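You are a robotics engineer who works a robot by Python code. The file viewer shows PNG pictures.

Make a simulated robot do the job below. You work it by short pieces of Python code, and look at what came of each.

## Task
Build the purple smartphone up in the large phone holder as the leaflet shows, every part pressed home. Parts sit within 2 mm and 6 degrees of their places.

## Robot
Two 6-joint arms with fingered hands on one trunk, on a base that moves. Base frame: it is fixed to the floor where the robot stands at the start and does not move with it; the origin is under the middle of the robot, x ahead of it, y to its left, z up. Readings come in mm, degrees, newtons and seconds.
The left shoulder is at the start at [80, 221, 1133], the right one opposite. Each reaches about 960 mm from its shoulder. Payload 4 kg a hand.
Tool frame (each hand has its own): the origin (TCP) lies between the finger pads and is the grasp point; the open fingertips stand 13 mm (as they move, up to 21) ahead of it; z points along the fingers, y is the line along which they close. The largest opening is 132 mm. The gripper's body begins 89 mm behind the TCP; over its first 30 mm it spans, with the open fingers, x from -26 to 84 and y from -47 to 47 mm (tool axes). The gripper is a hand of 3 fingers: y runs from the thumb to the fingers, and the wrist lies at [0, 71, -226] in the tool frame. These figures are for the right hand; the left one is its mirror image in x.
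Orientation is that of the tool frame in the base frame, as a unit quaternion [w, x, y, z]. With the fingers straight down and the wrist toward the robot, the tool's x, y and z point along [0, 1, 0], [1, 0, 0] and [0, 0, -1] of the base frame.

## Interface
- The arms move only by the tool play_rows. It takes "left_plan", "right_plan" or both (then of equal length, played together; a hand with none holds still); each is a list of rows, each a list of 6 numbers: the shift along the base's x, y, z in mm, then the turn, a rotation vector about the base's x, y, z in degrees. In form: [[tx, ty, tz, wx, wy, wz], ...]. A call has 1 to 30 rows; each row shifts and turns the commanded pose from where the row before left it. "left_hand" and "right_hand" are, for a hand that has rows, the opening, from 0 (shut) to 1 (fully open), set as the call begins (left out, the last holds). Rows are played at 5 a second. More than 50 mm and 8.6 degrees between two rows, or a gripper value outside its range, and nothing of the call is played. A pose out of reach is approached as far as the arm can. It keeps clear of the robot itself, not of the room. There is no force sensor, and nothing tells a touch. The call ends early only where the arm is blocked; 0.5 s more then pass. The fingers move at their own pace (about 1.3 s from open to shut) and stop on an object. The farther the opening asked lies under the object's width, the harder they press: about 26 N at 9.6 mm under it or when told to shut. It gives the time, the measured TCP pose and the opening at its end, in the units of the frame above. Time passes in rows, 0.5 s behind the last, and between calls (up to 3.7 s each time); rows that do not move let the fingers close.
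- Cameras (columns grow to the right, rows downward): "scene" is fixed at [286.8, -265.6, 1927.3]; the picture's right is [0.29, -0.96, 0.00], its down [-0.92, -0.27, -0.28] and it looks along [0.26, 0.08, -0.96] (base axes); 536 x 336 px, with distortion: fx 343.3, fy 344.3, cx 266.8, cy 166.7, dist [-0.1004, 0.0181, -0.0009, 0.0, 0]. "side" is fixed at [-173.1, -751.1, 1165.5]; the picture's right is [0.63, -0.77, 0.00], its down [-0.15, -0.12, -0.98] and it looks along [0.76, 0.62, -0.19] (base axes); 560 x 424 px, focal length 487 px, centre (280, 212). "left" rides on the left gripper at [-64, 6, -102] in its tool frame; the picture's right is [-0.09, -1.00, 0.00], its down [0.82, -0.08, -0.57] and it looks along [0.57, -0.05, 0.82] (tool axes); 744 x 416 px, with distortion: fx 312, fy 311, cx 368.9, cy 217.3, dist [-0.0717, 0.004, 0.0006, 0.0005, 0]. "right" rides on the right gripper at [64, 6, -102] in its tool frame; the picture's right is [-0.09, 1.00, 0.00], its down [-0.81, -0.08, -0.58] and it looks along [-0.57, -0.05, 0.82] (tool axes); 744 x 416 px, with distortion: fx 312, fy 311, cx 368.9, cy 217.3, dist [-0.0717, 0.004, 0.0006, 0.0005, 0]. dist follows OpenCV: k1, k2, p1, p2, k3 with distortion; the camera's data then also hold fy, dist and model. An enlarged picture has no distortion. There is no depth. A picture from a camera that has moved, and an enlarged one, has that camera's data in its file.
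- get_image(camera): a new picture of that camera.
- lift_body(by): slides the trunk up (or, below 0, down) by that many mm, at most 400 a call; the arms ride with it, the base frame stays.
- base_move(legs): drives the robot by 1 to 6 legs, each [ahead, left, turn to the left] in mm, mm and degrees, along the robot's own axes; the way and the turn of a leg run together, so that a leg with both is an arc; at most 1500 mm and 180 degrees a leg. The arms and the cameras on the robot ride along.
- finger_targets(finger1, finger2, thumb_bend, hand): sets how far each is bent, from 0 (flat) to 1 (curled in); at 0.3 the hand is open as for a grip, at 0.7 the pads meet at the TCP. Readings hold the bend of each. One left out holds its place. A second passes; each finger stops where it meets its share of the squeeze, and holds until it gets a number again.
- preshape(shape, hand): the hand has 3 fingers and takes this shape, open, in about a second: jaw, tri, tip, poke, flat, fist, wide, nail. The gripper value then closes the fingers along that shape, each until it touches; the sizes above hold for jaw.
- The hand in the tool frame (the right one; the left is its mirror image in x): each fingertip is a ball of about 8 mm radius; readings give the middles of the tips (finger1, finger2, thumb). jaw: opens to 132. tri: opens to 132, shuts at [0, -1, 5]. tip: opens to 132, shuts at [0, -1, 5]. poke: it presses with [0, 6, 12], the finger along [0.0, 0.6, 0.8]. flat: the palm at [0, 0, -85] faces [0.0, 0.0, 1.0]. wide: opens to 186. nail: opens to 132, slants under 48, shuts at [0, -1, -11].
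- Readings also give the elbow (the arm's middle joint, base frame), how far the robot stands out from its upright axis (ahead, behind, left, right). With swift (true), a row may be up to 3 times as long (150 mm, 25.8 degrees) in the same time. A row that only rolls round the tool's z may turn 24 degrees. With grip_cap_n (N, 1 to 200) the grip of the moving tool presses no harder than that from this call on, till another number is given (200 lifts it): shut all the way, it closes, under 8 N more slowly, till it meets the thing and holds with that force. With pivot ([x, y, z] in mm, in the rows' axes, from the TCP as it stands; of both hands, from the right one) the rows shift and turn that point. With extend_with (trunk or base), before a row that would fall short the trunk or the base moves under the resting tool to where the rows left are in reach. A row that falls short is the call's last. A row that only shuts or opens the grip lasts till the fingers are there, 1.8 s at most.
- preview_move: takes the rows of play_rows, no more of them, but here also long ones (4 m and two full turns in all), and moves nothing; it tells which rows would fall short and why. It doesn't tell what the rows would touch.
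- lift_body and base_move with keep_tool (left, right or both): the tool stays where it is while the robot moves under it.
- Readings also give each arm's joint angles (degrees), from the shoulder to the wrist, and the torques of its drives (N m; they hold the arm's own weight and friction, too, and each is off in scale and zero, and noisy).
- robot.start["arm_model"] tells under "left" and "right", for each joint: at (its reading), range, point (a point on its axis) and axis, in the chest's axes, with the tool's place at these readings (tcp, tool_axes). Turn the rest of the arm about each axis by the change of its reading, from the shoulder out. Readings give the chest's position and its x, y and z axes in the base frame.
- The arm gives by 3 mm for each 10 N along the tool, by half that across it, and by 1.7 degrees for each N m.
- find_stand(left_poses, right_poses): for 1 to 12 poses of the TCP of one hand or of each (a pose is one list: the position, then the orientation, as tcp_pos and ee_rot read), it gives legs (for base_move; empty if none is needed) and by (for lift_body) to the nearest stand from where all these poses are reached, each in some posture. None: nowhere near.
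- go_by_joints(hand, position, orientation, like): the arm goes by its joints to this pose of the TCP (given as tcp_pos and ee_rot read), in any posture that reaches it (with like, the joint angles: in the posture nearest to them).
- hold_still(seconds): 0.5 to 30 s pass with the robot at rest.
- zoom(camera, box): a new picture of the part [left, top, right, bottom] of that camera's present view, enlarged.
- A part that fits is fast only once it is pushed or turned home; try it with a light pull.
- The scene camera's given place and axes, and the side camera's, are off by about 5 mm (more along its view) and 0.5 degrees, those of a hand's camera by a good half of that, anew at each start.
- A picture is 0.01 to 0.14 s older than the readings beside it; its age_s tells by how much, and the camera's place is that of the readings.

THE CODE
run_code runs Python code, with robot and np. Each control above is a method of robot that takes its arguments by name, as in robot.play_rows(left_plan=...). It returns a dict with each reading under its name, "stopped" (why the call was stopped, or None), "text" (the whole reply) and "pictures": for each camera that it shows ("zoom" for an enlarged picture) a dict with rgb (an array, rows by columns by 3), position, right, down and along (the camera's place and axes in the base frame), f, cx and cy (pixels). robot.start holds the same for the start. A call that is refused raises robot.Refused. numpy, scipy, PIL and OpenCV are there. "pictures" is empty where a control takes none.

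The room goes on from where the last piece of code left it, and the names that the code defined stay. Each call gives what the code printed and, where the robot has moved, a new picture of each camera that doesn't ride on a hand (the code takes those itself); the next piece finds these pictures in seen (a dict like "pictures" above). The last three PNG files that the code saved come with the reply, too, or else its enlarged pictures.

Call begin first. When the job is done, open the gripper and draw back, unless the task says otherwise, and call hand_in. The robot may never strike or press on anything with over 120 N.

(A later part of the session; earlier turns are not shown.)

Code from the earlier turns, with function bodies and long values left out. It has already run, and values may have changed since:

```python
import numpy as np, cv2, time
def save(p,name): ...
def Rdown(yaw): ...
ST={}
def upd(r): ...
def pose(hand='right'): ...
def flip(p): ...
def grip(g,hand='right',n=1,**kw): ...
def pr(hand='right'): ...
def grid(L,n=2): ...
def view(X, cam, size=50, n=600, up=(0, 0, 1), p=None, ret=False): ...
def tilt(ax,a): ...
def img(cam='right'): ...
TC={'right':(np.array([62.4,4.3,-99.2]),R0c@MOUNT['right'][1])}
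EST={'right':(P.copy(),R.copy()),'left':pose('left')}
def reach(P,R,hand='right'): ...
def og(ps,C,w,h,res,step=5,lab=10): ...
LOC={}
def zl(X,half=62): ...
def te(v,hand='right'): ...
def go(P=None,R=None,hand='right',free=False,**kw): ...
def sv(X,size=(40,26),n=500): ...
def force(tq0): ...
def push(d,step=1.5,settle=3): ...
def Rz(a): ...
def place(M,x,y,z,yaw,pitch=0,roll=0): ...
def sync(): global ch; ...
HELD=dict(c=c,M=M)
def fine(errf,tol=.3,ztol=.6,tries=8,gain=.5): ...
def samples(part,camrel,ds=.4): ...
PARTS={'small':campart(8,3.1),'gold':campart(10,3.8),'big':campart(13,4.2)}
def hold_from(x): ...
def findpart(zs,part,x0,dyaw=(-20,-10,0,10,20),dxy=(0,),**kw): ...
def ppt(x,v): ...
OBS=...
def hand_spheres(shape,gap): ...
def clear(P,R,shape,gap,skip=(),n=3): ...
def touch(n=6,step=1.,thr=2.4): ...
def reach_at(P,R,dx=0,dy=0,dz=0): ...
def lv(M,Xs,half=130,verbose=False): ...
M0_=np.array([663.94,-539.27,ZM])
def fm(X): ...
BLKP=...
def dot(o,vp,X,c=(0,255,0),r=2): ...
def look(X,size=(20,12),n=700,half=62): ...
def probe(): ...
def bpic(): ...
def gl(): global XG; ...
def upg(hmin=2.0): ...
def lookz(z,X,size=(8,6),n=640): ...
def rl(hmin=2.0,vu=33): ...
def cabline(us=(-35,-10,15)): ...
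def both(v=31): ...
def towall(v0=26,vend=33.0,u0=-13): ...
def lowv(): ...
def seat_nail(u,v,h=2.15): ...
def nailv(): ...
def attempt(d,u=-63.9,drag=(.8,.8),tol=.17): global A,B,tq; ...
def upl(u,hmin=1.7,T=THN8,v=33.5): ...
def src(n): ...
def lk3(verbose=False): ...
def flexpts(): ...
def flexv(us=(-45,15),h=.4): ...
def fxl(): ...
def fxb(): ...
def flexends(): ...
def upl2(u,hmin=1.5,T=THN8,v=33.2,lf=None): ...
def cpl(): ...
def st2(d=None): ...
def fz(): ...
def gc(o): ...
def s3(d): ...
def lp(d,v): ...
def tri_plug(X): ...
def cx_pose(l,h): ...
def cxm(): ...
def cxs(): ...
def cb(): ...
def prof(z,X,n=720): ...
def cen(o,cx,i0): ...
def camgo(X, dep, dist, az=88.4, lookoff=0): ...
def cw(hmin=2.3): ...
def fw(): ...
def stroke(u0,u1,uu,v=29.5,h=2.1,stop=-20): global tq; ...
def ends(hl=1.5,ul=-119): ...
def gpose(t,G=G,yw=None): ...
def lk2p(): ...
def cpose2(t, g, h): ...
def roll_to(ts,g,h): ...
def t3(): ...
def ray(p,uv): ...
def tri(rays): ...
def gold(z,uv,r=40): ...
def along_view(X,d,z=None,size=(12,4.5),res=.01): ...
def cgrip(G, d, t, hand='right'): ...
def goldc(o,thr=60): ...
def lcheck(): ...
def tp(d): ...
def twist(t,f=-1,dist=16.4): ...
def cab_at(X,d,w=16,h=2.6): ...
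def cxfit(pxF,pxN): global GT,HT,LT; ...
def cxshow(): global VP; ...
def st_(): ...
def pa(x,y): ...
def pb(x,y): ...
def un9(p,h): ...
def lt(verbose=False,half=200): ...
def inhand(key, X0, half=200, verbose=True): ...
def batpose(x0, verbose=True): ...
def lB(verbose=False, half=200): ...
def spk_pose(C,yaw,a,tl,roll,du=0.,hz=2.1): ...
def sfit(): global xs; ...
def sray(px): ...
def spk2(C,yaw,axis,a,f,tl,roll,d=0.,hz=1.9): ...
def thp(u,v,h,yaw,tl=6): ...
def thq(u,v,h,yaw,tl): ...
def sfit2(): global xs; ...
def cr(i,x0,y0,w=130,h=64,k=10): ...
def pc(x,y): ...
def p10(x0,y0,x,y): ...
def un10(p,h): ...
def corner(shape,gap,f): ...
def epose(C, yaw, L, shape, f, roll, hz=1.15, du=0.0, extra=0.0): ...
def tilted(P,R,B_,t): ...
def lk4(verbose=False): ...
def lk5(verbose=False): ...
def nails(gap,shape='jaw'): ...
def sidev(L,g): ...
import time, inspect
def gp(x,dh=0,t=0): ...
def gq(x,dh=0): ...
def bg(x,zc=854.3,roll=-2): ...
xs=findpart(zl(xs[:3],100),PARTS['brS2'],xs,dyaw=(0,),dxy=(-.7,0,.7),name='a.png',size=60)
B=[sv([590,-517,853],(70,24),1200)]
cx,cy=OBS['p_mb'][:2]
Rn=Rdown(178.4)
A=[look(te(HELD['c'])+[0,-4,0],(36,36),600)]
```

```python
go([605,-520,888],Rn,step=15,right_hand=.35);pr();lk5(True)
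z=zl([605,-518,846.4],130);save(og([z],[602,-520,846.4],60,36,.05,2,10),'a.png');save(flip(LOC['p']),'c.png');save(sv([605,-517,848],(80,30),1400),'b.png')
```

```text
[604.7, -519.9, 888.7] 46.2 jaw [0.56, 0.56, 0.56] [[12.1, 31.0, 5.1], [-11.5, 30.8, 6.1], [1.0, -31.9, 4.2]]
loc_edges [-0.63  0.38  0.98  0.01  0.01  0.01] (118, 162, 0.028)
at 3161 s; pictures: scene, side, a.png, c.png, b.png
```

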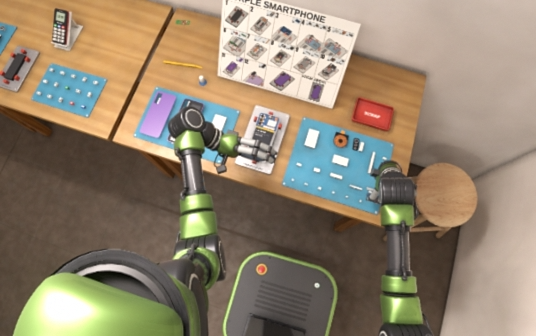

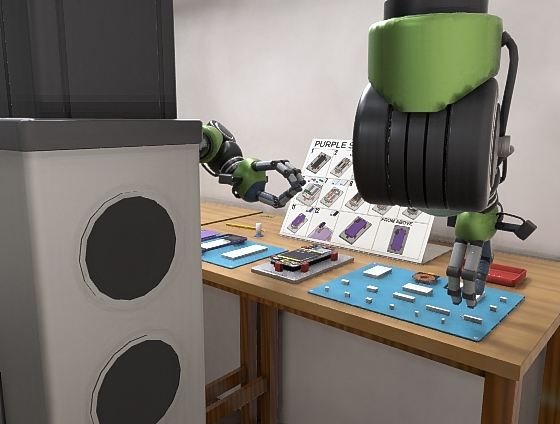

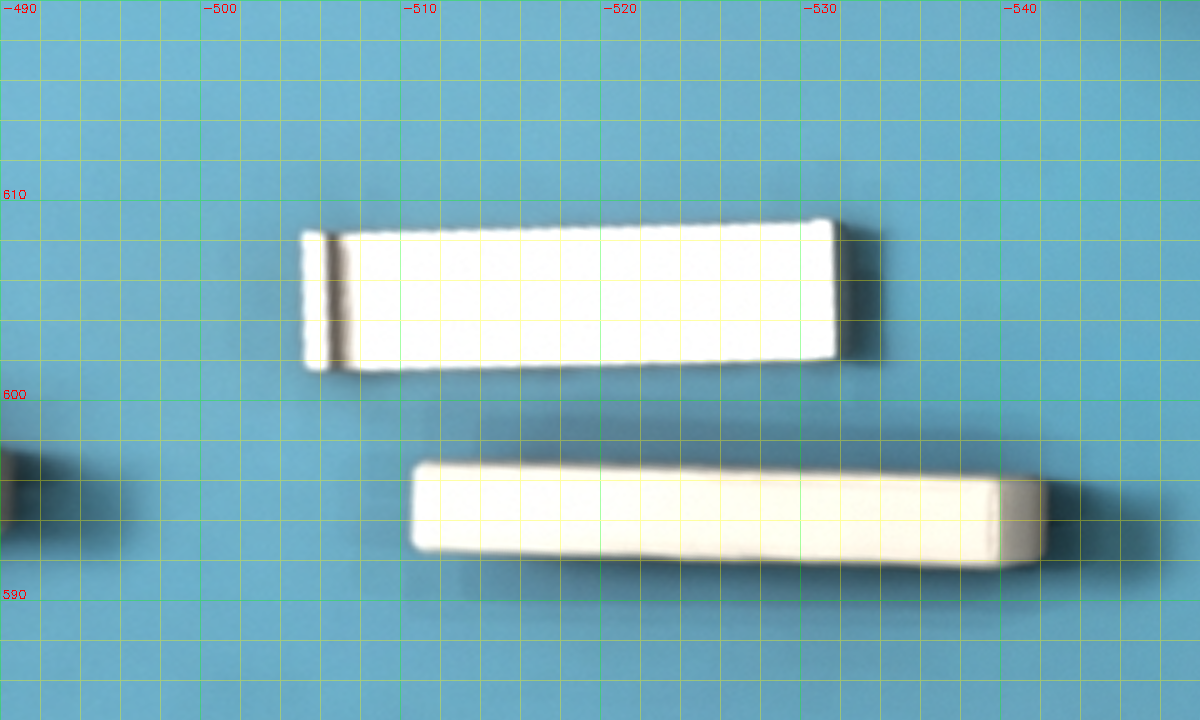

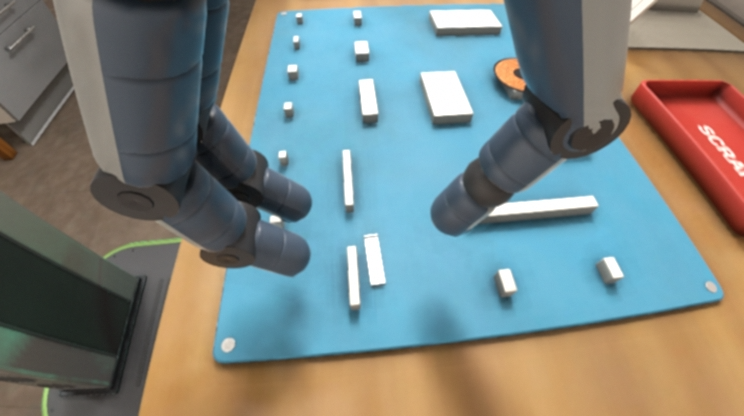

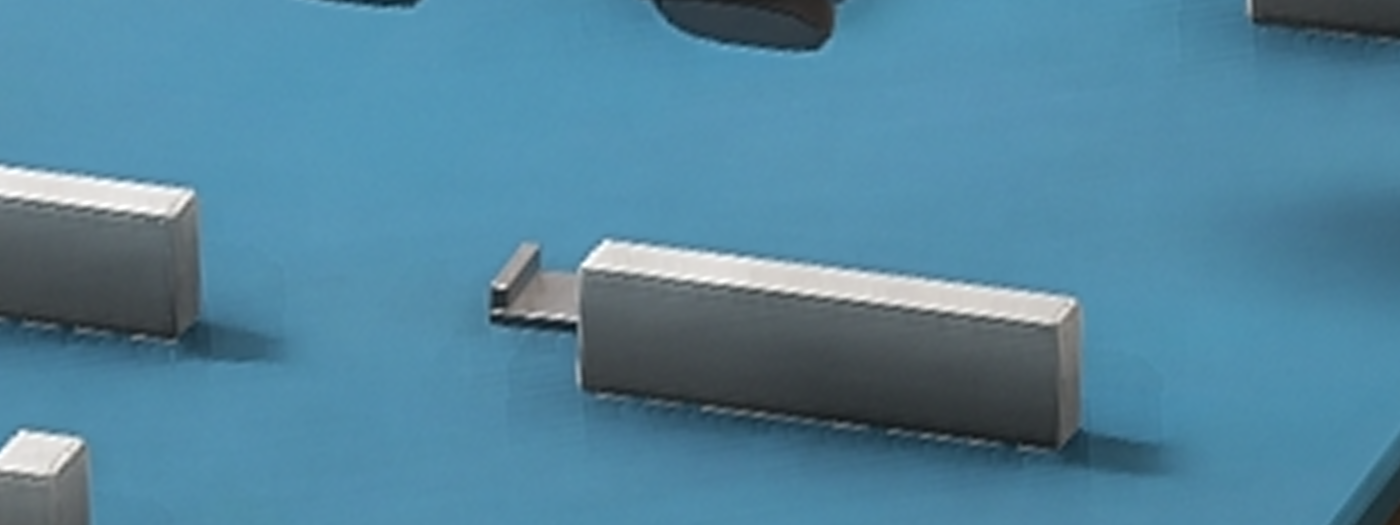

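```python
OBS['brS']=(594.3,-527.1,4.3,27.9,-1.6,852.25);OBS['brL']=(596.1,-469.7,4.3,39.5,-1.6,852.25);OBS['mat']=(670,-420,270,310,-1.6,844.3)
PARTS['brU']=dict(h=2.1,boxes=[(0,12.55,6.95,1.2,2.1,2.1,.3,'fnl'),(0,-12.55,6.95,1.2,2.1,2.1,.3,'fnr'),(0,0,6.95,22,.7,.7,.5,'fn')],circles=[])
xs=findpart(z,PARTS['brU'],[605.2,-518.5,844.3,1.3],dyaw=(0,),dxy=(-.5,0,.5),name='a.png',size=50,mask=False)
def lows(P,R,shape,g):
    S,nm=hand_spheres(shape,g);C=P+S[:,:3]@R.T;nm=np.array(nm);return {k:round(float((C[:,2]-S[:,3])[nm==k].min()-P[2]*0),1) for k in sorted(set(nm))}
for f,ex_,du,roll in ((1,-4,.8,2),(1,0,1,2),(1,-8,1,2),(1,-4,1.5,2),(1,-8,0,2)):
    P,R,g=epose(xs[:3],xs[3],26.3,'nail',f,roll,1.0,du,ex_)
    print(f,ex_,du,g,clear(P,R,'nail',g+6,skip=('mat',)),clear(P,R,'nail',g,skip=('mat',),n=1),np.degrees(np.arctan2(R[1,1],R[0,1])).round(),[round(reach_at(P,R,0,dy,0)[0]) for dy in (0,60,120,180,260)])
print(lows(P,R,'nail',g))
Q=Rz(88.4-xs[3]);P2=np.array([600,-470,852.5])+Q@(P-xs[:3]);print([round(reach_at(P2,Q@R,0,dy,0)[0]) for dy in (0,60,120,180,260)])
print([[round(reach_at([600,-470,856],Rdown(y),0,dy,0)[0]) for dy in (0,120,260,400,550)] for y in (10,40,60,180,200)])
```

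```text
fit [ 605.27 -518.54  844.3     1.33    0.      0.  ] (86, 102, 0.014)
1 -4 0.8 17.5 [(0.2, 'brL', 'f1'), (3.2, 'brS', 'th'), (18.1, 'p_flex', 'f2')] [(0.3, 'brL', 'f1')] 77.0 [13, 17, 21, 27, 34]
1 0 1 17.5 [(-1.2, 'brL', 'f1'), (4.7, 'brS', 'th'), (19.9, 'p_flex', 'f2')] [(-1.2, 'brL', 'f1')] 81.0 [15, 19, 24, 29, 37]
1 -8 1 17.5 [(2.1, 'brL', 'f1'), (2.1, 'brS', 'th'), (15.8, 'p_flex', 'f2')] [(2.2, 'brL', 'f1')] 73.0 [11, 15, 19, 24, 32]
1 -4 1.5 17.5 [(0.9, 'brL', 'f1'), (3.9, 'brS', 'th'), (17.4, 'p_flex', 'f2')] [(0.9, 'brL', 'f1')] 77.0 [13, 17, 22, 27, 34]
1 -8 0 17.5 [(1.2, 'brL', 'f1'), (1.2, 'brS', 'th'), (16.8, 'p_flex', 'f2')] [(1.3, 'brL', 'f1')] 73.0 [11, 15, 19, 24, 32]
{np.str_('f1'): 844.7, np.str_('f1n'): 843.9, np.str_('f2'): 845.8, np.str_('f2n'): 845.0, np.str_('th'): 847.2, np.str_('thn'): 844.3}
[50, 40, 28, 13, -10]
[[-15, -22, -4, 11, -32], [-8, 0, 8, 20, -14], [3, 7, 17, 30, -1], [20, -10, -62, -107, -113], [-20, -64, -114, -156, -4]]
at 3161 s; pictures: a.png
```

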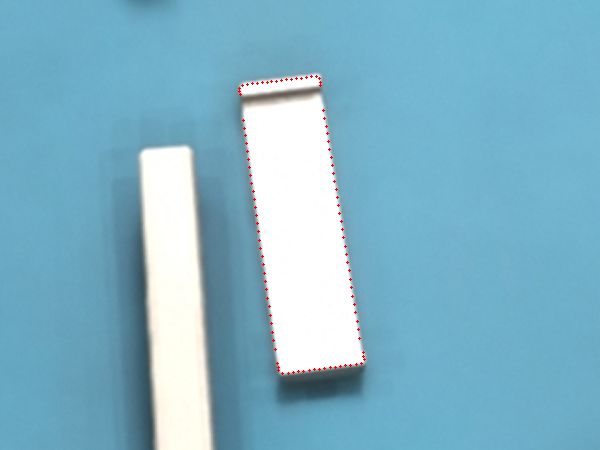

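```python
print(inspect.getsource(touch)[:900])
go([610,-520,915],step=12);go([612,-520,915],Rdown(76),step=12,astep=8);upd(robot.preshape(shape='nail',hand='right'))
def gu(x): return epose(x[:3],x[3],26.3,'nail',1,2,1.0,1.4,-6.5)
Pp,Rp,g0=gu(xs);print(clear(Pp,Rp,'nail',g0+6,skip=('mat',)));grip((g0+6)/132,grip_cap_n=4,n=2);pr()
go(Pp+[0,0,18],Rp,step=8,astep=3);lk5(True);lk5(True)
PARTS['brU']=dict(h=2.1,boxes=[(0,12.55,6.95,1.2,2.1,2.1,.3,'flr'),(0,-12.55,6.95,1.2,2.1,2.1,.3,'flr'),(0,0,6.95,22,.7,.7,.5,'f')],circles=[])
xs=findpart(zl(xs[:3],100),PARTS['brU'],xs,dyaw=(0,),dxy=(-1,0,1),name='a.png',size=56);save(flip(LOC['p']),'c.png');save(sv([603,-515,851],(80,30),1400),'b.png')
```

```text
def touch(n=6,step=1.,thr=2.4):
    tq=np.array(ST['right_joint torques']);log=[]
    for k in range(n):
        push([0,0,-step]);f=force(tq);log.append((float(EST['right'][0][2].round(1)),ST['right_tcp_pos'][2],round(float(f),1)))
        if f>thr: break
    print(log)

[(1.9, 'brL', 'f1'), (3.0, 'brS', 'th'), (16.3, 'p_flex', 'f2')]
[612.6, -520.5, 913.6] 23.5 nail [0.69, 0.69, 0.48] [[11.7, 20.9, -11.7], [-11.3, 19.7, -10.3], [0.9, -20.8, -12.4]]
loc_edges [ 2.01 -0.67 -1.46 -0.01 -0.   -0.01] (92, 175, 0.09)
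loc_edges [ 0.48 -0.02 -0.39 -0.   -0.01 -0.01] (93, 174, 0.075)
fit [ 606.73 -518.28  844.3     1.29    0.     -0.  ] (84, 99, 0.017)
at 3171 s; pictures: scene, side, a.png, c.png, b.png
```

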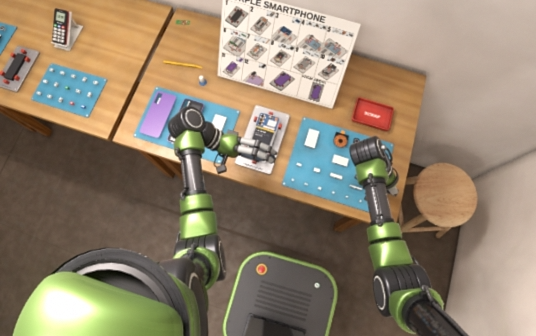

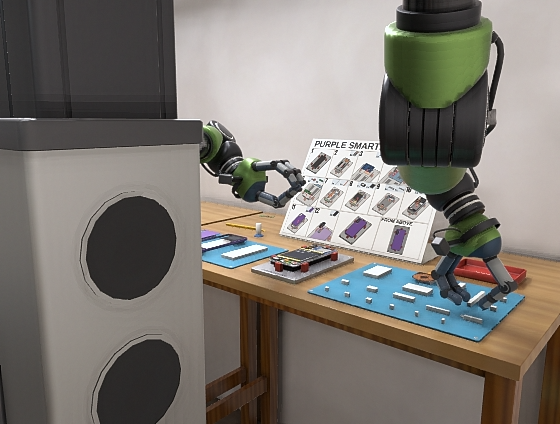

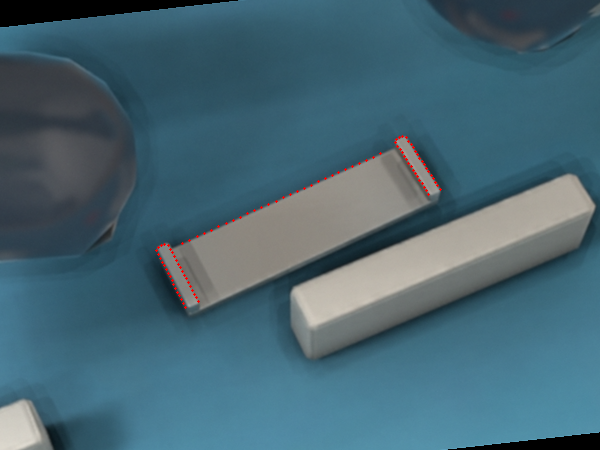

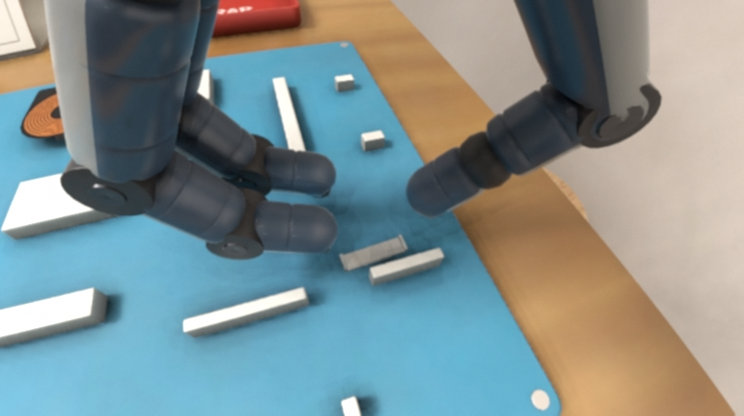

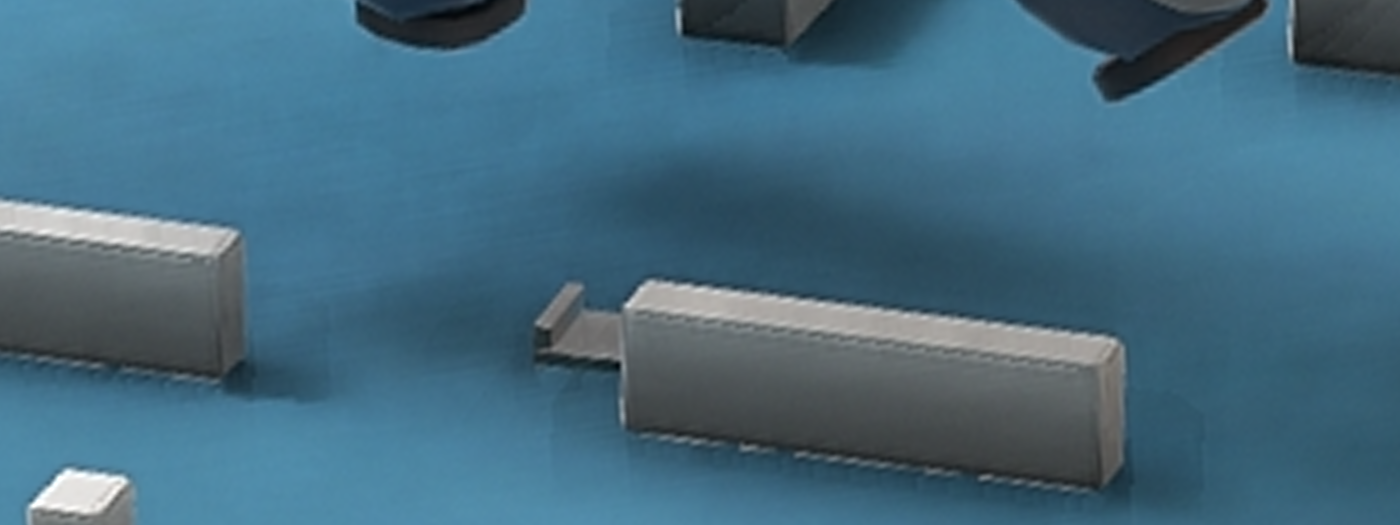

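```python
pb=dict(h=7.95,boxes=[(0,0,4.25,27.9,7.95,7.95,.3,'fnlr')],circles=[])
xb=findpart(z,pb,[594.3,-527.1,844.3,-1.6],dyaw=(0,),dxy=(-.5,0,.5),name='a.png',size=50,mask=False)
a=fm([xb[0],xb[1],852]);b=fm([596.1,-469.75,852]);print(a,b)
BLK2=dict(BLKP);BLK2['boxes']=list(BLKP['boxes'])+[(a[0],a[1],4.25,27.9,.1,7.85,.6,'fnlr'),(b[0],b[1],4.25,39.5,.1,7.85,.6,'fnlr')]
def lk6(verbose=False,Xs=([596,-497,850],[690,-520,850]),half=130):
    cam=te(TC['right'][0]);M=place(samples(BLK2,fm(cam)),*M0_,-1.6);return lv(M,list(Xs),half,verbose)
sync()
for i in range(3): lk6(True);print(EST['right'][0],pose()[0])
xs=findpart(zl(xs[:3],100),PARTS['brU'],xs,dyaw=(0,),dxy=(-1,0,1),name='b.png',size=56)
```

```text
fit [ 594.44 -527.58  844.3    -1.52   -0.      0.  ] (63, 68, 0.04)
[-69.8    9.74   7.7 ] [-69.75  67.6    7.7 ]
loc_edges [-0.59 -0.94  0.7  -0.01  0.01 -0.01] (177, 307, 0.059)
[ 613.19 -519.76  861.29] [ 613.8 -518.8  860.6]
loc_edges [ 0.01  0.01  0.02 -0.    0.01 -0.  ] (177, 306, 0.057)
[ 613.18 -519.76  861.3 ] [ 613.8 -518.8  860.6]
loc_edges [ 0.01  0.03  0.02 -0.    0.01 -0.01] (182, 306, 0.056)
[ 613.18 -519.74  861.32] [ 613.8 -518.8  860.6]
fit [ 605.31 -518.5   844.3     1.28    0.      0.  ] (61, 99, 0.014)
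at 3171 s; pictures: a.png, b.png
```

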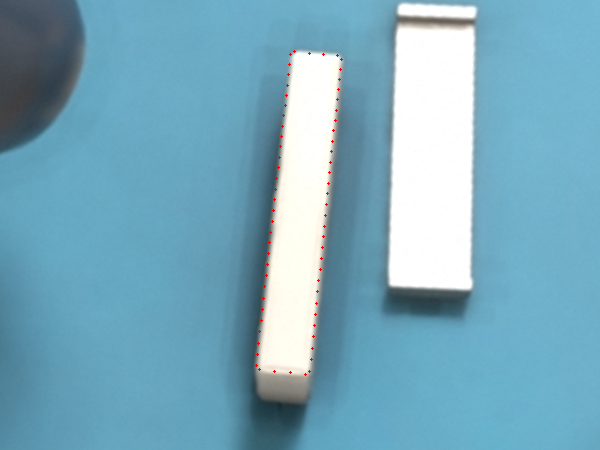

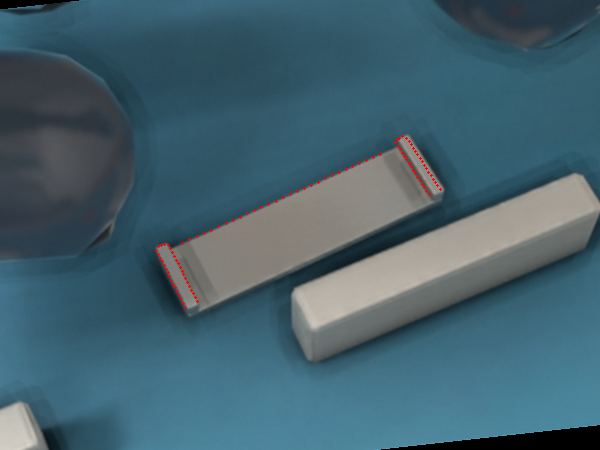

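```python
xs=np.array([605.29,-518.52,844.3,1.3,0,0]);Pp,Rp,g0=gu(xs);print(lows(Pp,Rp,'nail',g0+6))
go(Pp+[0,0,10],Rp,step=4);lk6();fine(lambda:(lk6() and Pp+[0,0,8]-EST['right'][0]),tol=.4,ztol=.6,gain=.7,tries=4)
go(Pp+[0,0,3],Rp,step=2);tq=ST['right_joint torques']
fine(lambda:(lk6() and Pp+[0,0,.7]-EST['right'][0]),tol=.35,ztol=.3,gain=.7,tries=6);pr();print(force(tq))
x=findpart(zl(xs[:3],100),PARTS['brU'],xs,dyaw=(0,),dxy=(-.5,0,.5),name='a.png',size=56)
vp=view([606,-518,848],'side',(70,24),1400,ret=True);o=vp['rgb'].copy();dot(o,vp,nails(g0+6,'nail'),(0,255,0));dot(o,vp,[ppt(xs,[a,13.15,2.1]) for a in (-3.5,3.5)],(255,0,0));save(o,'b.png')
```

```text
{np.str_('f1'): 844.5, np.str_('f1n'): 843.9, np.str_('f2'): 845.6, np.str_('f2n'): 844.9, np.str_('th'): 847.3, np.str_('thn'): 844.5}
  e [-0.46 -0.09 -2.57];  e [-0.76  0.67 -0.55];  e [ 0.68 -0.2   0.01];  e [ 0.6  -0.2  -0.07];
  e [ 0.13  0.23 -2.56];  e [-0.39  0.17 -0.08];  e [-0.26  0.31  0.04]; ok
[614.2, -518.8, 844.7] 23.8 nail [0.69, 0.69, 0.48] [[11.7, 20.9, -11.7], [-11.3, 19.7, -10.3], [0.9, -20.8, -12.4]]
0.5144671582335243
fit [ 605.29 -518.91  844.3     1.31    0.      0.  ] (76, 99, 0.008)
at 3178 s; pictures: scene, side, a.png, b.png
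```

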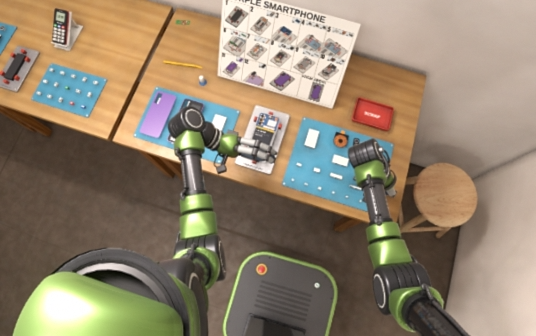

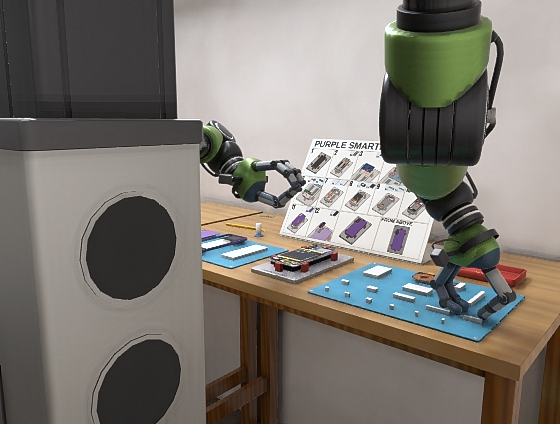

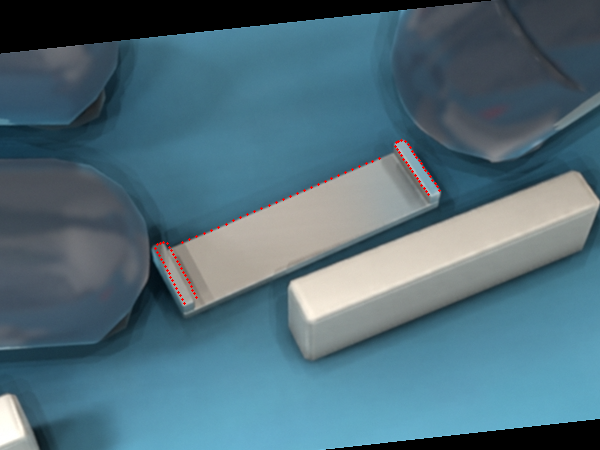

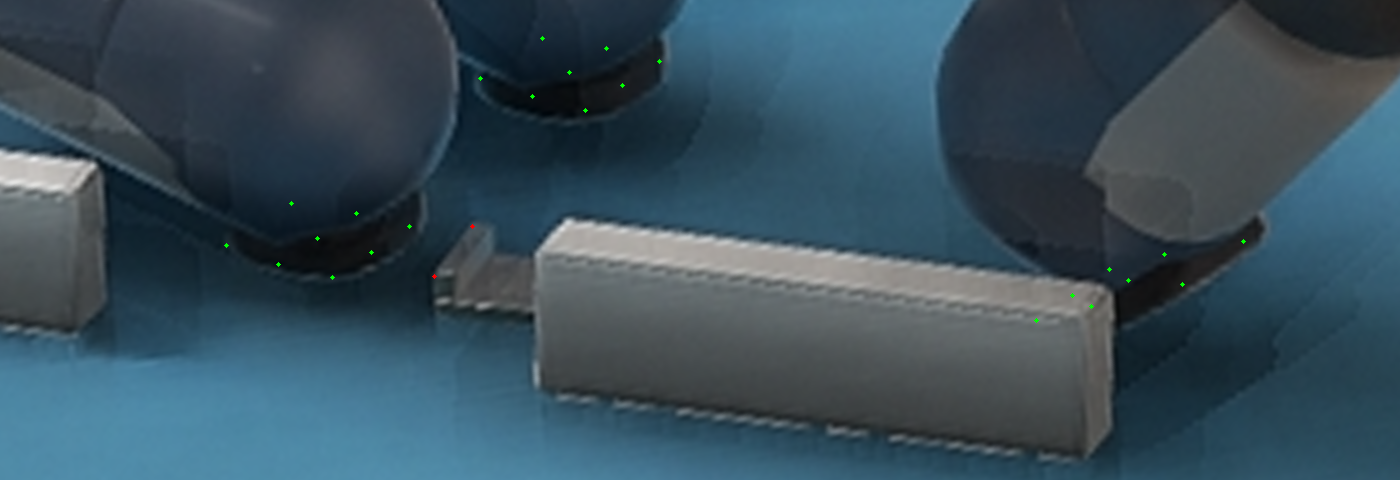

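```python
P,R=EST['right'];N=nails(g0+6,'nail');c=ppt(xs,[0,17,1]);Q=Rz(-2.7);Pp2,Rp2=c+Q@(Pp-c)+[-.3,0,0],Q@Rp;print(clear(Pp2,Rp2,'nail',g0+6,skip=('mat',)))
go(Pp2+[0,0,.8],Rp2,step=1,astep=1.5);fine(lambda:(lk6() and Pp2+[0,0,.6]-EST['right'][0]),tol=.4,ztol=.35,gain=.7,tries=4)
tq=ST['right_joint torques']
for k in range(3):
    push([0,0,-.5]);lk6();f=force(tq);print((EST['right'][0]-Pp2).round(2),round(f,1))
    if f>1.2 or EST['right'][0][2]-Pp2[2]<-.3: break
A=[look(xs[:3]+[0,0,1],(56,36),700)];B=[sv([606,-518,848],(70,20),1300)]
grip(0.0,grip_cap_n=3.5,n=1);grip(0.,n=3);pr();lk6();A.append(look(xs[:3]+[0,0,1],(56,36),700));B.append(sv([606,-518,848],(70,20),1300))
save(grid(A),'a.png');save(np.vstack(B),'b.png')
```

```text
[(1.1, 'brS', 'th'), (2.0, 'brL', 'f1'), (15.8, 'p_flex', 'f2')]
  e [-0.27 -0.35 -0.81];  e [ 0.66 -0.37 -0.2 ];  e [-0.53  0.12  0.61];  e [ 0.15 -0.06 -0.19]; ok
[0.06 0.16 0.82] 1.8
[612.4, -518.8, 842.6] 0.0 nail [0.74, 0.76, 0.59] [[12.2, 7.8, -11.1], [-11.9, 3.7, -10.8], [0.6, -8.5, -12.1]]
at 3185 s; pictures: scene, side, a.png, b.png
```

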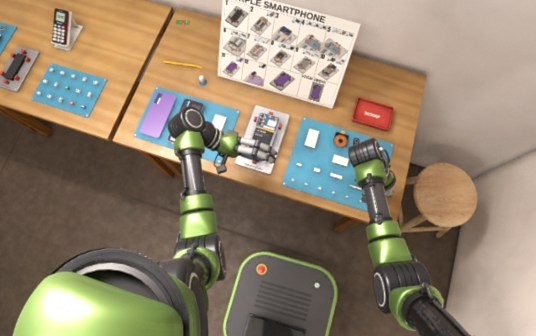

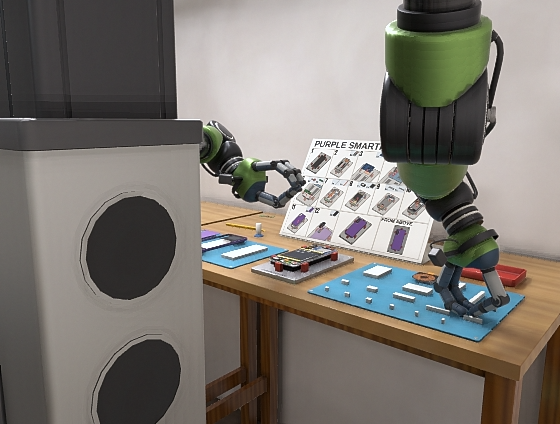

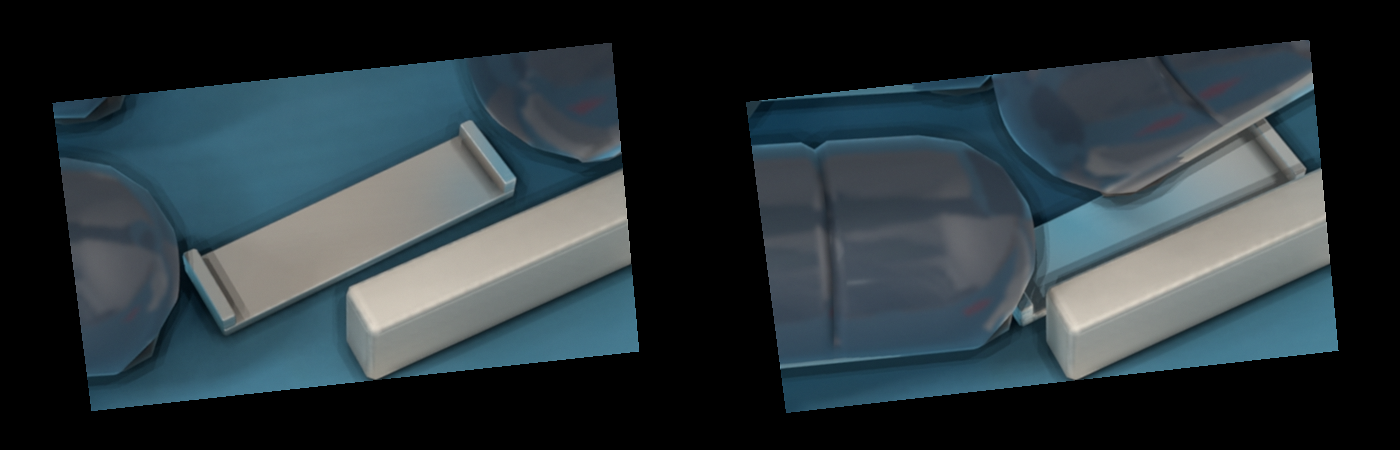

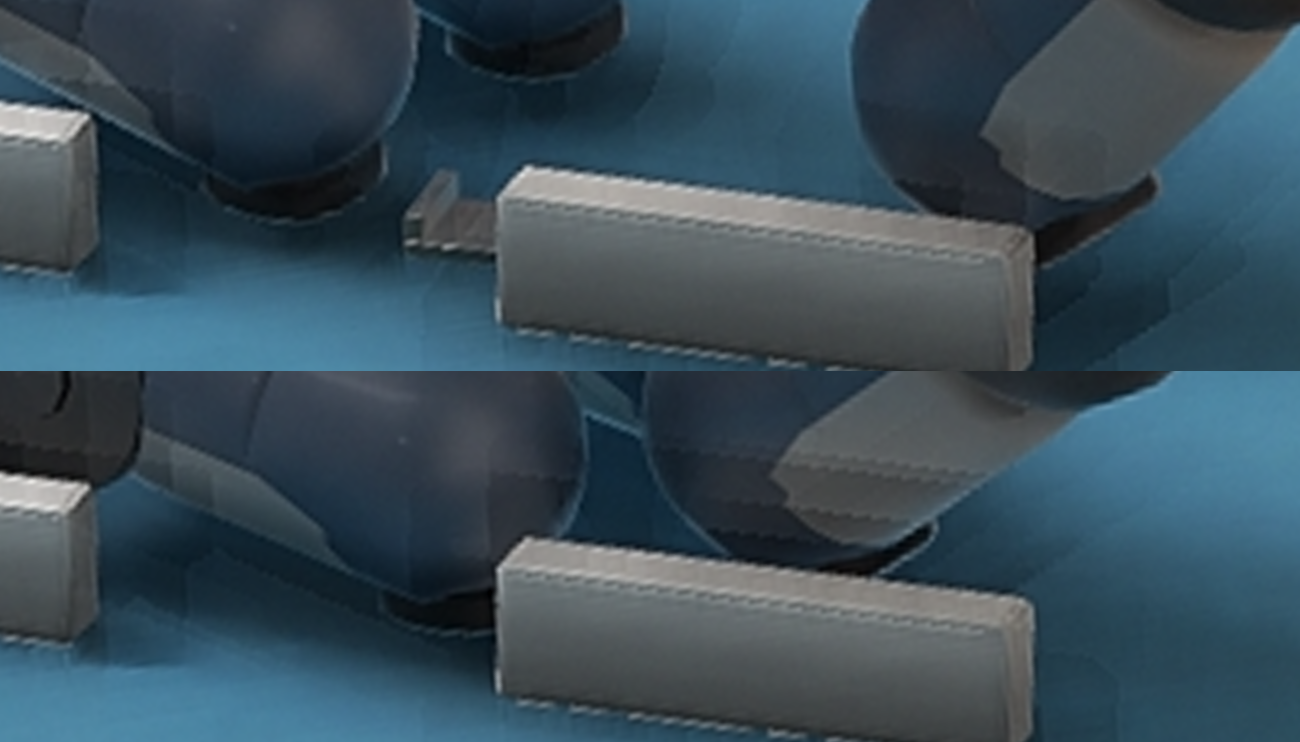

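```python
push([.5,0,4],step=1,settle=0);push([0,0,14],step=4);grip(30/132,n=2);go([622,-524,880],Rdown(90),step=6,astep=6);lk6(True);lk6(True)
z=zl([603,-527,846],130);save(og([z],[600,-525,846.4],60,30,.05,2,10),'a.png');save(flip(LOC['p']),'c.png');save(sv([603,-522,849],(80,26),1400),'b.png')
```

```text
loc_edges [ 0.55 -0.02  0.14  0.01  0.02 -0.03] (181, 307, 0.063)
loc_edges [ 0.04  0.01  0.01  0.01  0.02 -0.03] (179, 306, 0.063)
at 3191 s; pictures: scene, side, a.png, c.png, b.png
```

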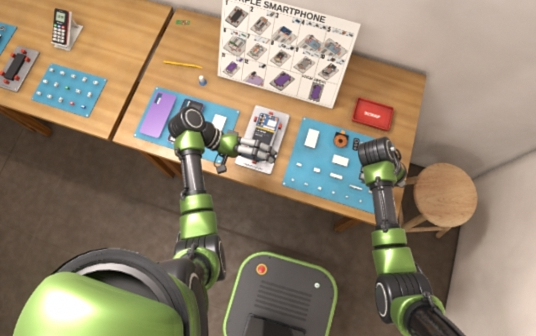

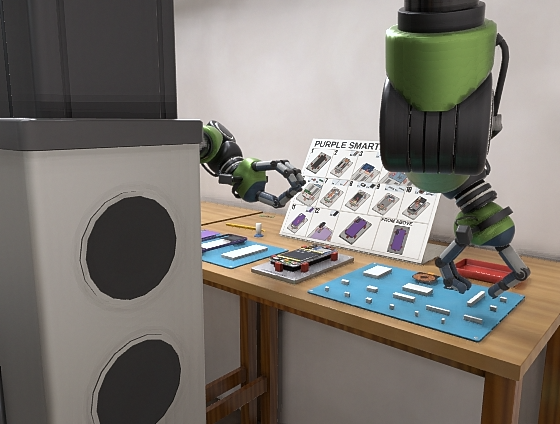

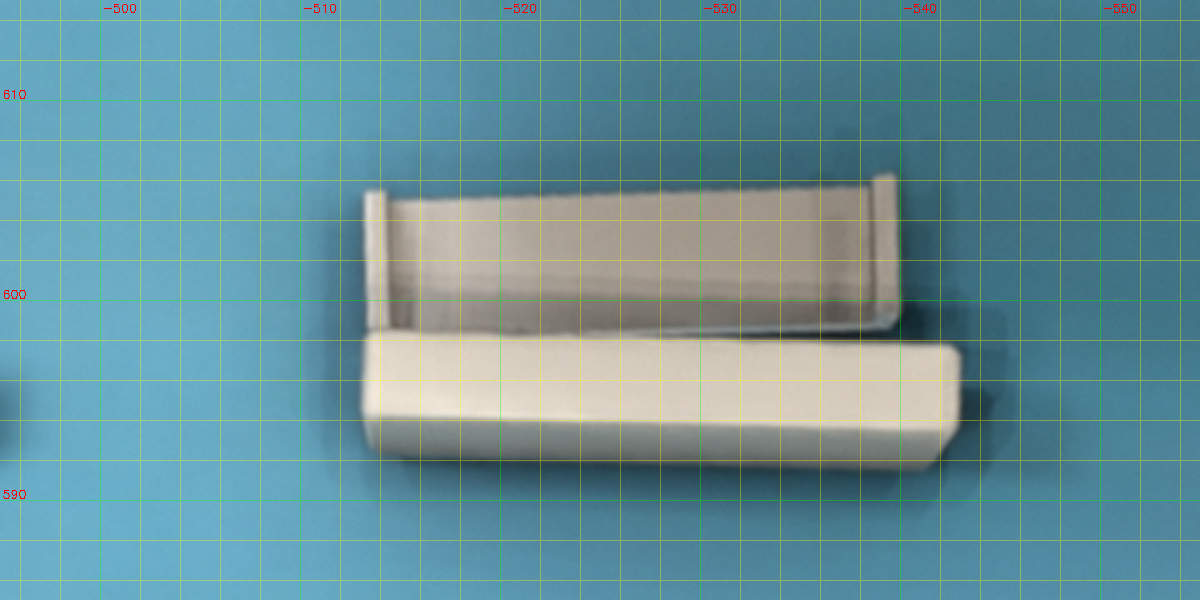

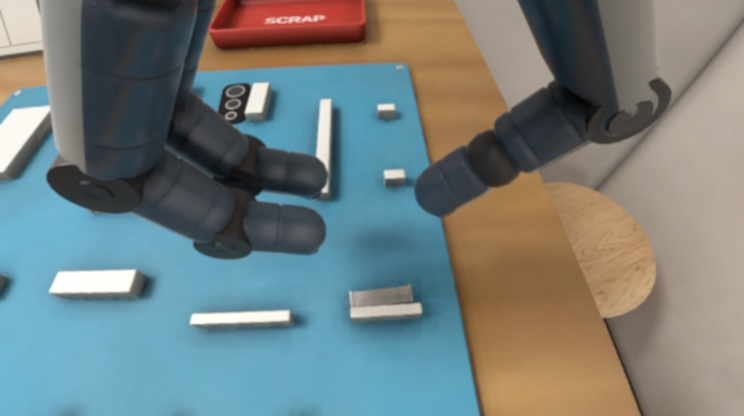

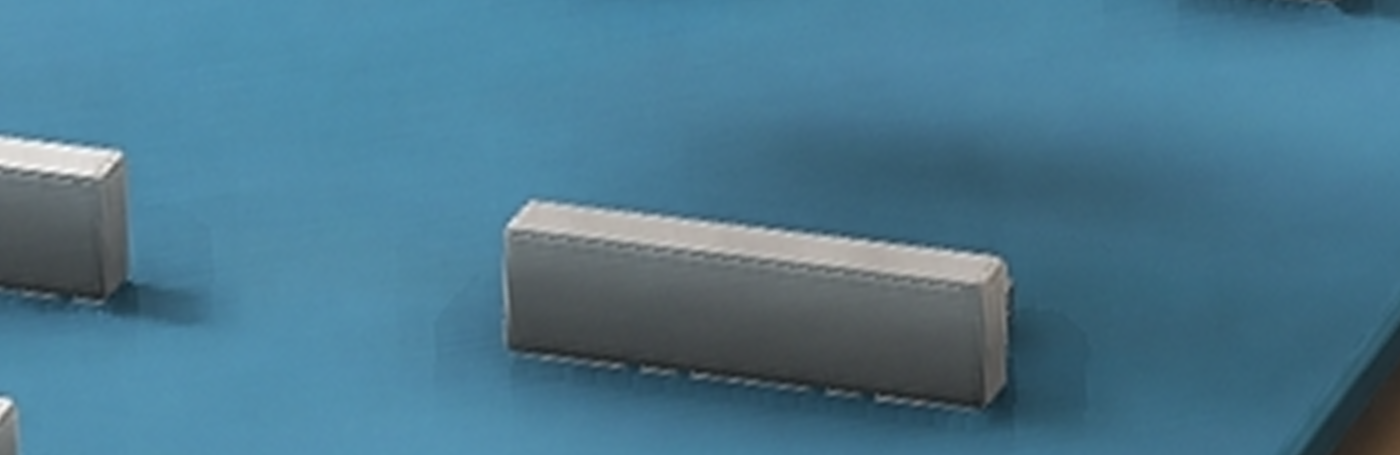

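```python
xs=findpart(z,PARTS['brU'],[602.3,-526.5,844.3,1.8],dyaw=(0,),dxy=(-.5,0,.5),name='',size=50)
G=25;grip(G/132,n=2,grip_cap_n=20)
S,nm=hand_spheres('nail',G);T=S[np.array(nm)=='thn'];TT=T[T[:,1]>T[:,1].max()-.1].mean(0)[:3];print(TT)
Rt=Rdown(78)@tilt('x',-14)
def tpose(X,R=None,h=1.0):
    R=Rt if R is None else R;return np.r_[X[:2],844.3+h]-R@TT
a=ppt(xs,[1.2,-13.15-3.2,0]);d=np.array([.55,.835,0])
for s in (0,4,8,14,22): print(s,clear(tpose(a+d*s),Rt,'nail',G,skip=('mat',)),round(reach(tpose(a+d*s),Rt)[0]))
print(lows(tpose(a),Rt,'nail',G))
go(tpose(a,h=14),Rt,step=6,astep=5);lk6();fine(lambda:(lk6() and tpose(a,h=9)-EST['right'][0]),tol=.4,ztol=.8,gain=.7,tries=4)
go(tpose(a,h=3),Rt,step=3);tq=ST['right_joint torques'];fine(lambda:(lk6() and tpose(a,h=1.2)-EST['right'][0]),tol=.45,ztol=.3,gain=.7,tries=5);print(force(tq))
save(look(xs[:3]+[0,-5,1],(56,36),900),'a.png');save(sv([603,-532,849],(70,24),1300),'b.png')
```

```text
fit [ 602.32 -526.42  844.3     1.71    0.     -0.  ] (63, 99, 0.021)
[  0.  -18.6  -1.2]
0 [(1.0, 'brS', 'th'), (10.7, 'brL', 'f1'), (26.0, 'p_flex', 'f2')] 20
4 [(1.2, 'brS', 'th'), (8.6, 'brL', 'f1n'), (23.8, 'p_flex', 'f2')] 20
8 [(2.9, 'brS', 'th'), (7.2, 'brL', 'f1n'), (21.8, 'p_flex', 'f2')] 20
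14 [(5.7, 'brS', 'th'), (7.1, 'brL', 'f1n'), (18.9, 'p_flex', 'f2')] 20
22 [(9.6, 'brS', 'th'), (9.7, 'brL', 'f1n'), (15.9, 'p_flex', 'f2')] 20
{np.str_('f1'): 856.2, np.str_('f1n'): 854.6, np.str_('f2'): 856.2, np.str_('f2n'): 854.6, np.str_('th'): 846.0, np.str_('thn'): 844.3}
  e [ 0.54  0.18 -6.22];  e [ 0.35 -0.01 -1.37];  e [ 0.31 -0.42 -0.07];  e [ 0.09  0.29 -0.55]; ok
  e [-0.07  0.04 -1.77];  e [-0.01  0.   -0.07]; ok
-1.5670477348347684
at 3198 s; pictures: scene, side, a.png, b.png
```

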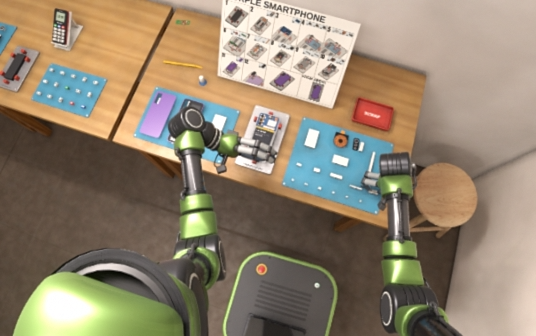

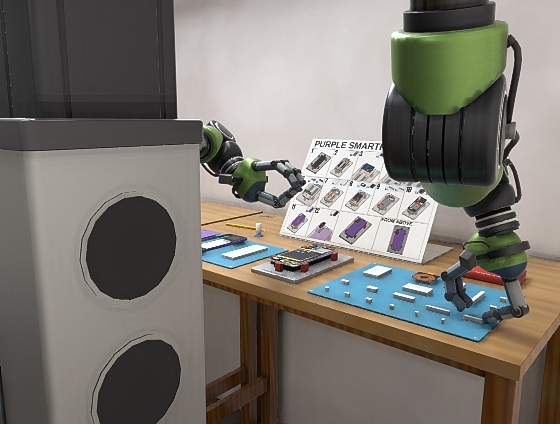

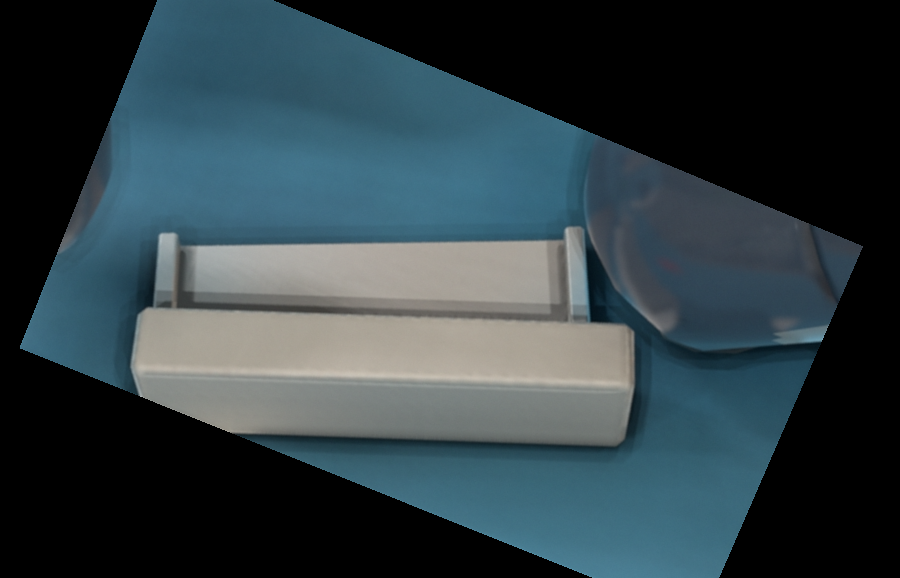

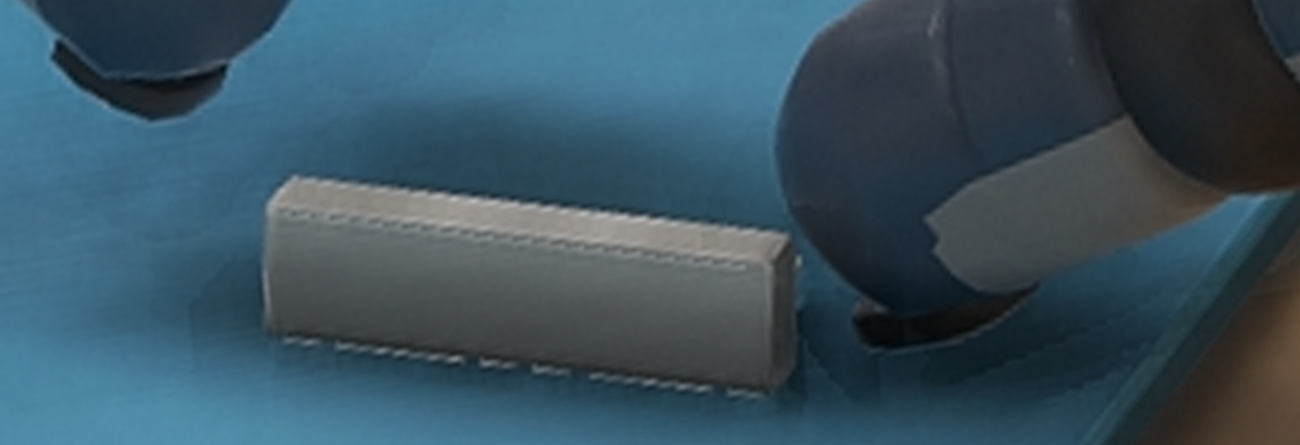

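```python
tq=ST['right_joint torques']
for k in range(2):
    push([0,0,-.4]);lk6();print((te(TT)-[0,0,845.3]).round(2),round(force(tq),1))
A=[]
for k in range(2):
    push(list(d*9),step=1.5);lk6();print((te(TT)-[0,0,845.3]).round(2),round(force(tq),1));A.append(og([zl([610,-520,846],110)],[610,-520,846.4],60,40,.09,2,10))
save(grid(A),'a.png');save(sv([608,-522,849],(70,24),1300),'b.png')
```

```text
[ 604.08 -542.74    0.15] 0.3
[ 604.01 -542.58   -0.41] -0.1
[ 609.1  -534.63   -0.81] -1.6
[ 613.53 -527.19   -0.41] -2.2
at 3204 s; pictures: scene, side, a.png, b.png
```

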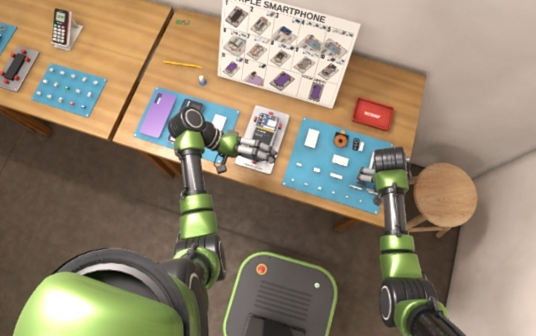

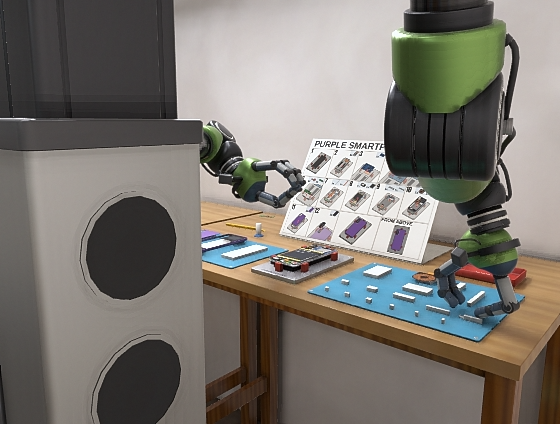

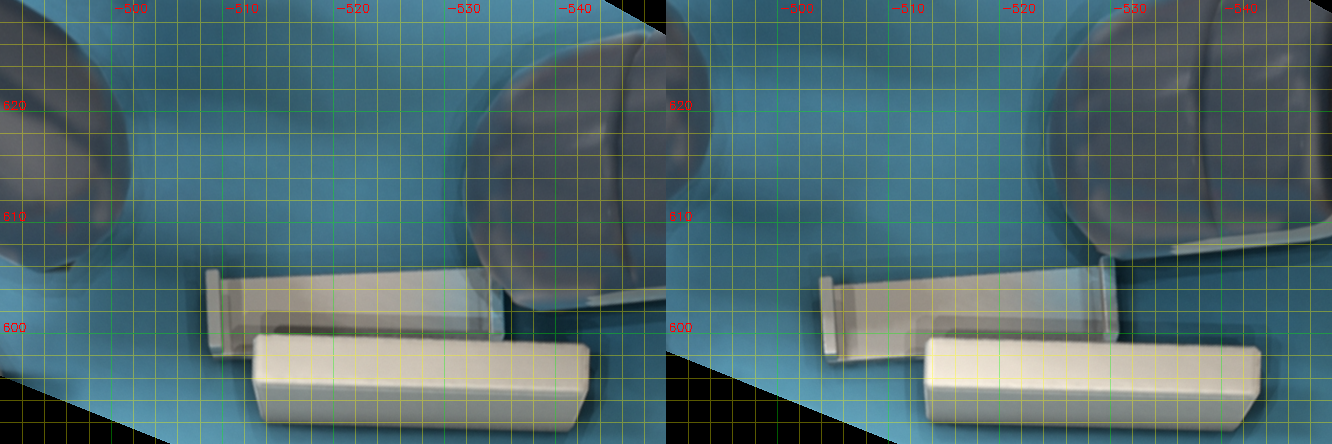

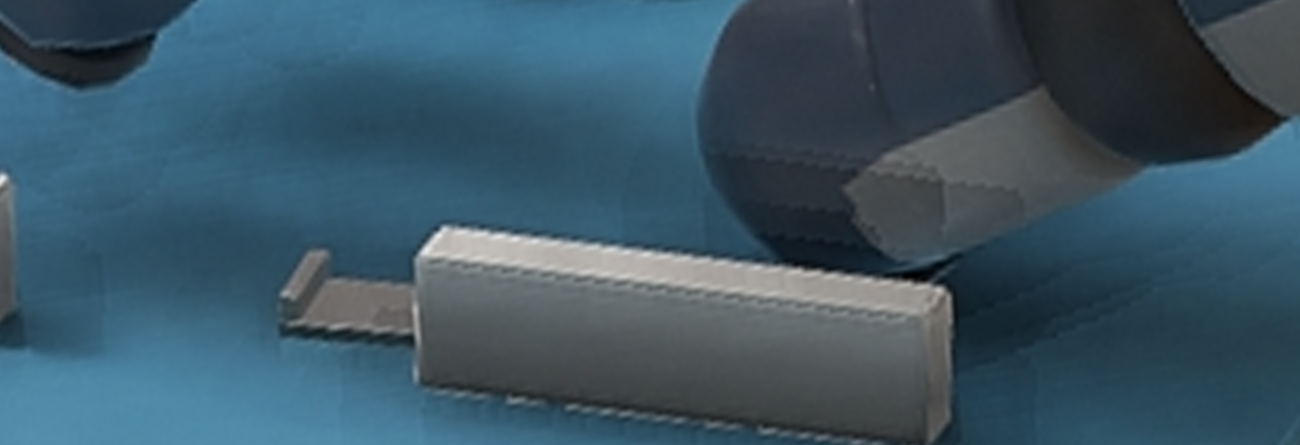

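```python
push([0,0,12],step=3);grip(46/132,n=2);go([622,-512,872],Rdown(80),step=6,astep=6);lk6()
xs=findpart(zl([602,-517,846],110),PARTS['brU'],[602,-517,844.3,4],dyaw=(0,),dxy=(-1,0,1),name='',size=50)
G=46;S,nm=hand_spheres('nail',G);nm=np.array(nm);F=S[nm=='f1n'];FF=F[F[:,1]<F[:,1].min()+.1].mean(0)[:3];T=S[nm=='thn'];print(FF,T[:3,:3].mean(0));pr()
Rf=Rdown(70)@tilt('y',-3)@tilt('x',1.5)
def fpose(X,h=1.0): return np.r_[X[:2],844.3+h]-Rf@FF
a=ppt(xs,[-1.2,13.15+3.0,0]);d=np.array([.5,-.866,0])
for s in (0,4,8,14,22): print(s,clear(fpose(a+d*s),Rf,'nail',G,skip=('mat',)),round(reach(fpose(a+d*s),Rf)[0]))
print(lows(fpose(a),Rf,'nail',G))
save(og([zl([605,-510,846],130)],[605,-510,846.4],80,40,.07,2,10),'a.png')
```

```text
fit [ 602.4  -517.18  844.3     4.21    0.      0.  ] (61, 99, 0.011)
[12.  27.2 -3. ] [  0.  -29.1  -1.2]
[623.0, -511.1, 872.2] 46.2 nail [0.59, 0.6, 0.48] [[11.9, 30.8, -9.7], [-12.6, 30.7, -9.4], [-0.3, -31.8, -12.2]]
0 [(-1.5, 'brL', 'f1'), (8.9, 'brS', 'f1'), (20.6, 'p_flex', 'f2')] 11
4 [(1.5, 'brL', 'f1'), (6.3, 'brS', 'f1'), (18.1, 'p_flex', 'f2')] 11
8 [(4.6, 'brS', 'f1'), (4.7, 'brL', 'f1'), (15.7, 'p_flex', 'f2')] 11
14 [(4.1, 'brS', 'f1'), (9.5, 'brL', 'f1'), (12.5, 'p_flex', 'f2')] 12
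22 [(7.4, 'brS', 'f1'), (9.1, 'p_flex', 'f2'), (15.7, 'brL', 'f1')] 12
{np.str_('f1'): 845.0, np.str_('f1n'): 844.2, np.str_('f2'): 846.2, np.str_('f2n'): 845.4, np.str_('th'): 847.2, np.str_('thn'): 844.5}
at 3208 s; pictures: scene, side, a.png
```

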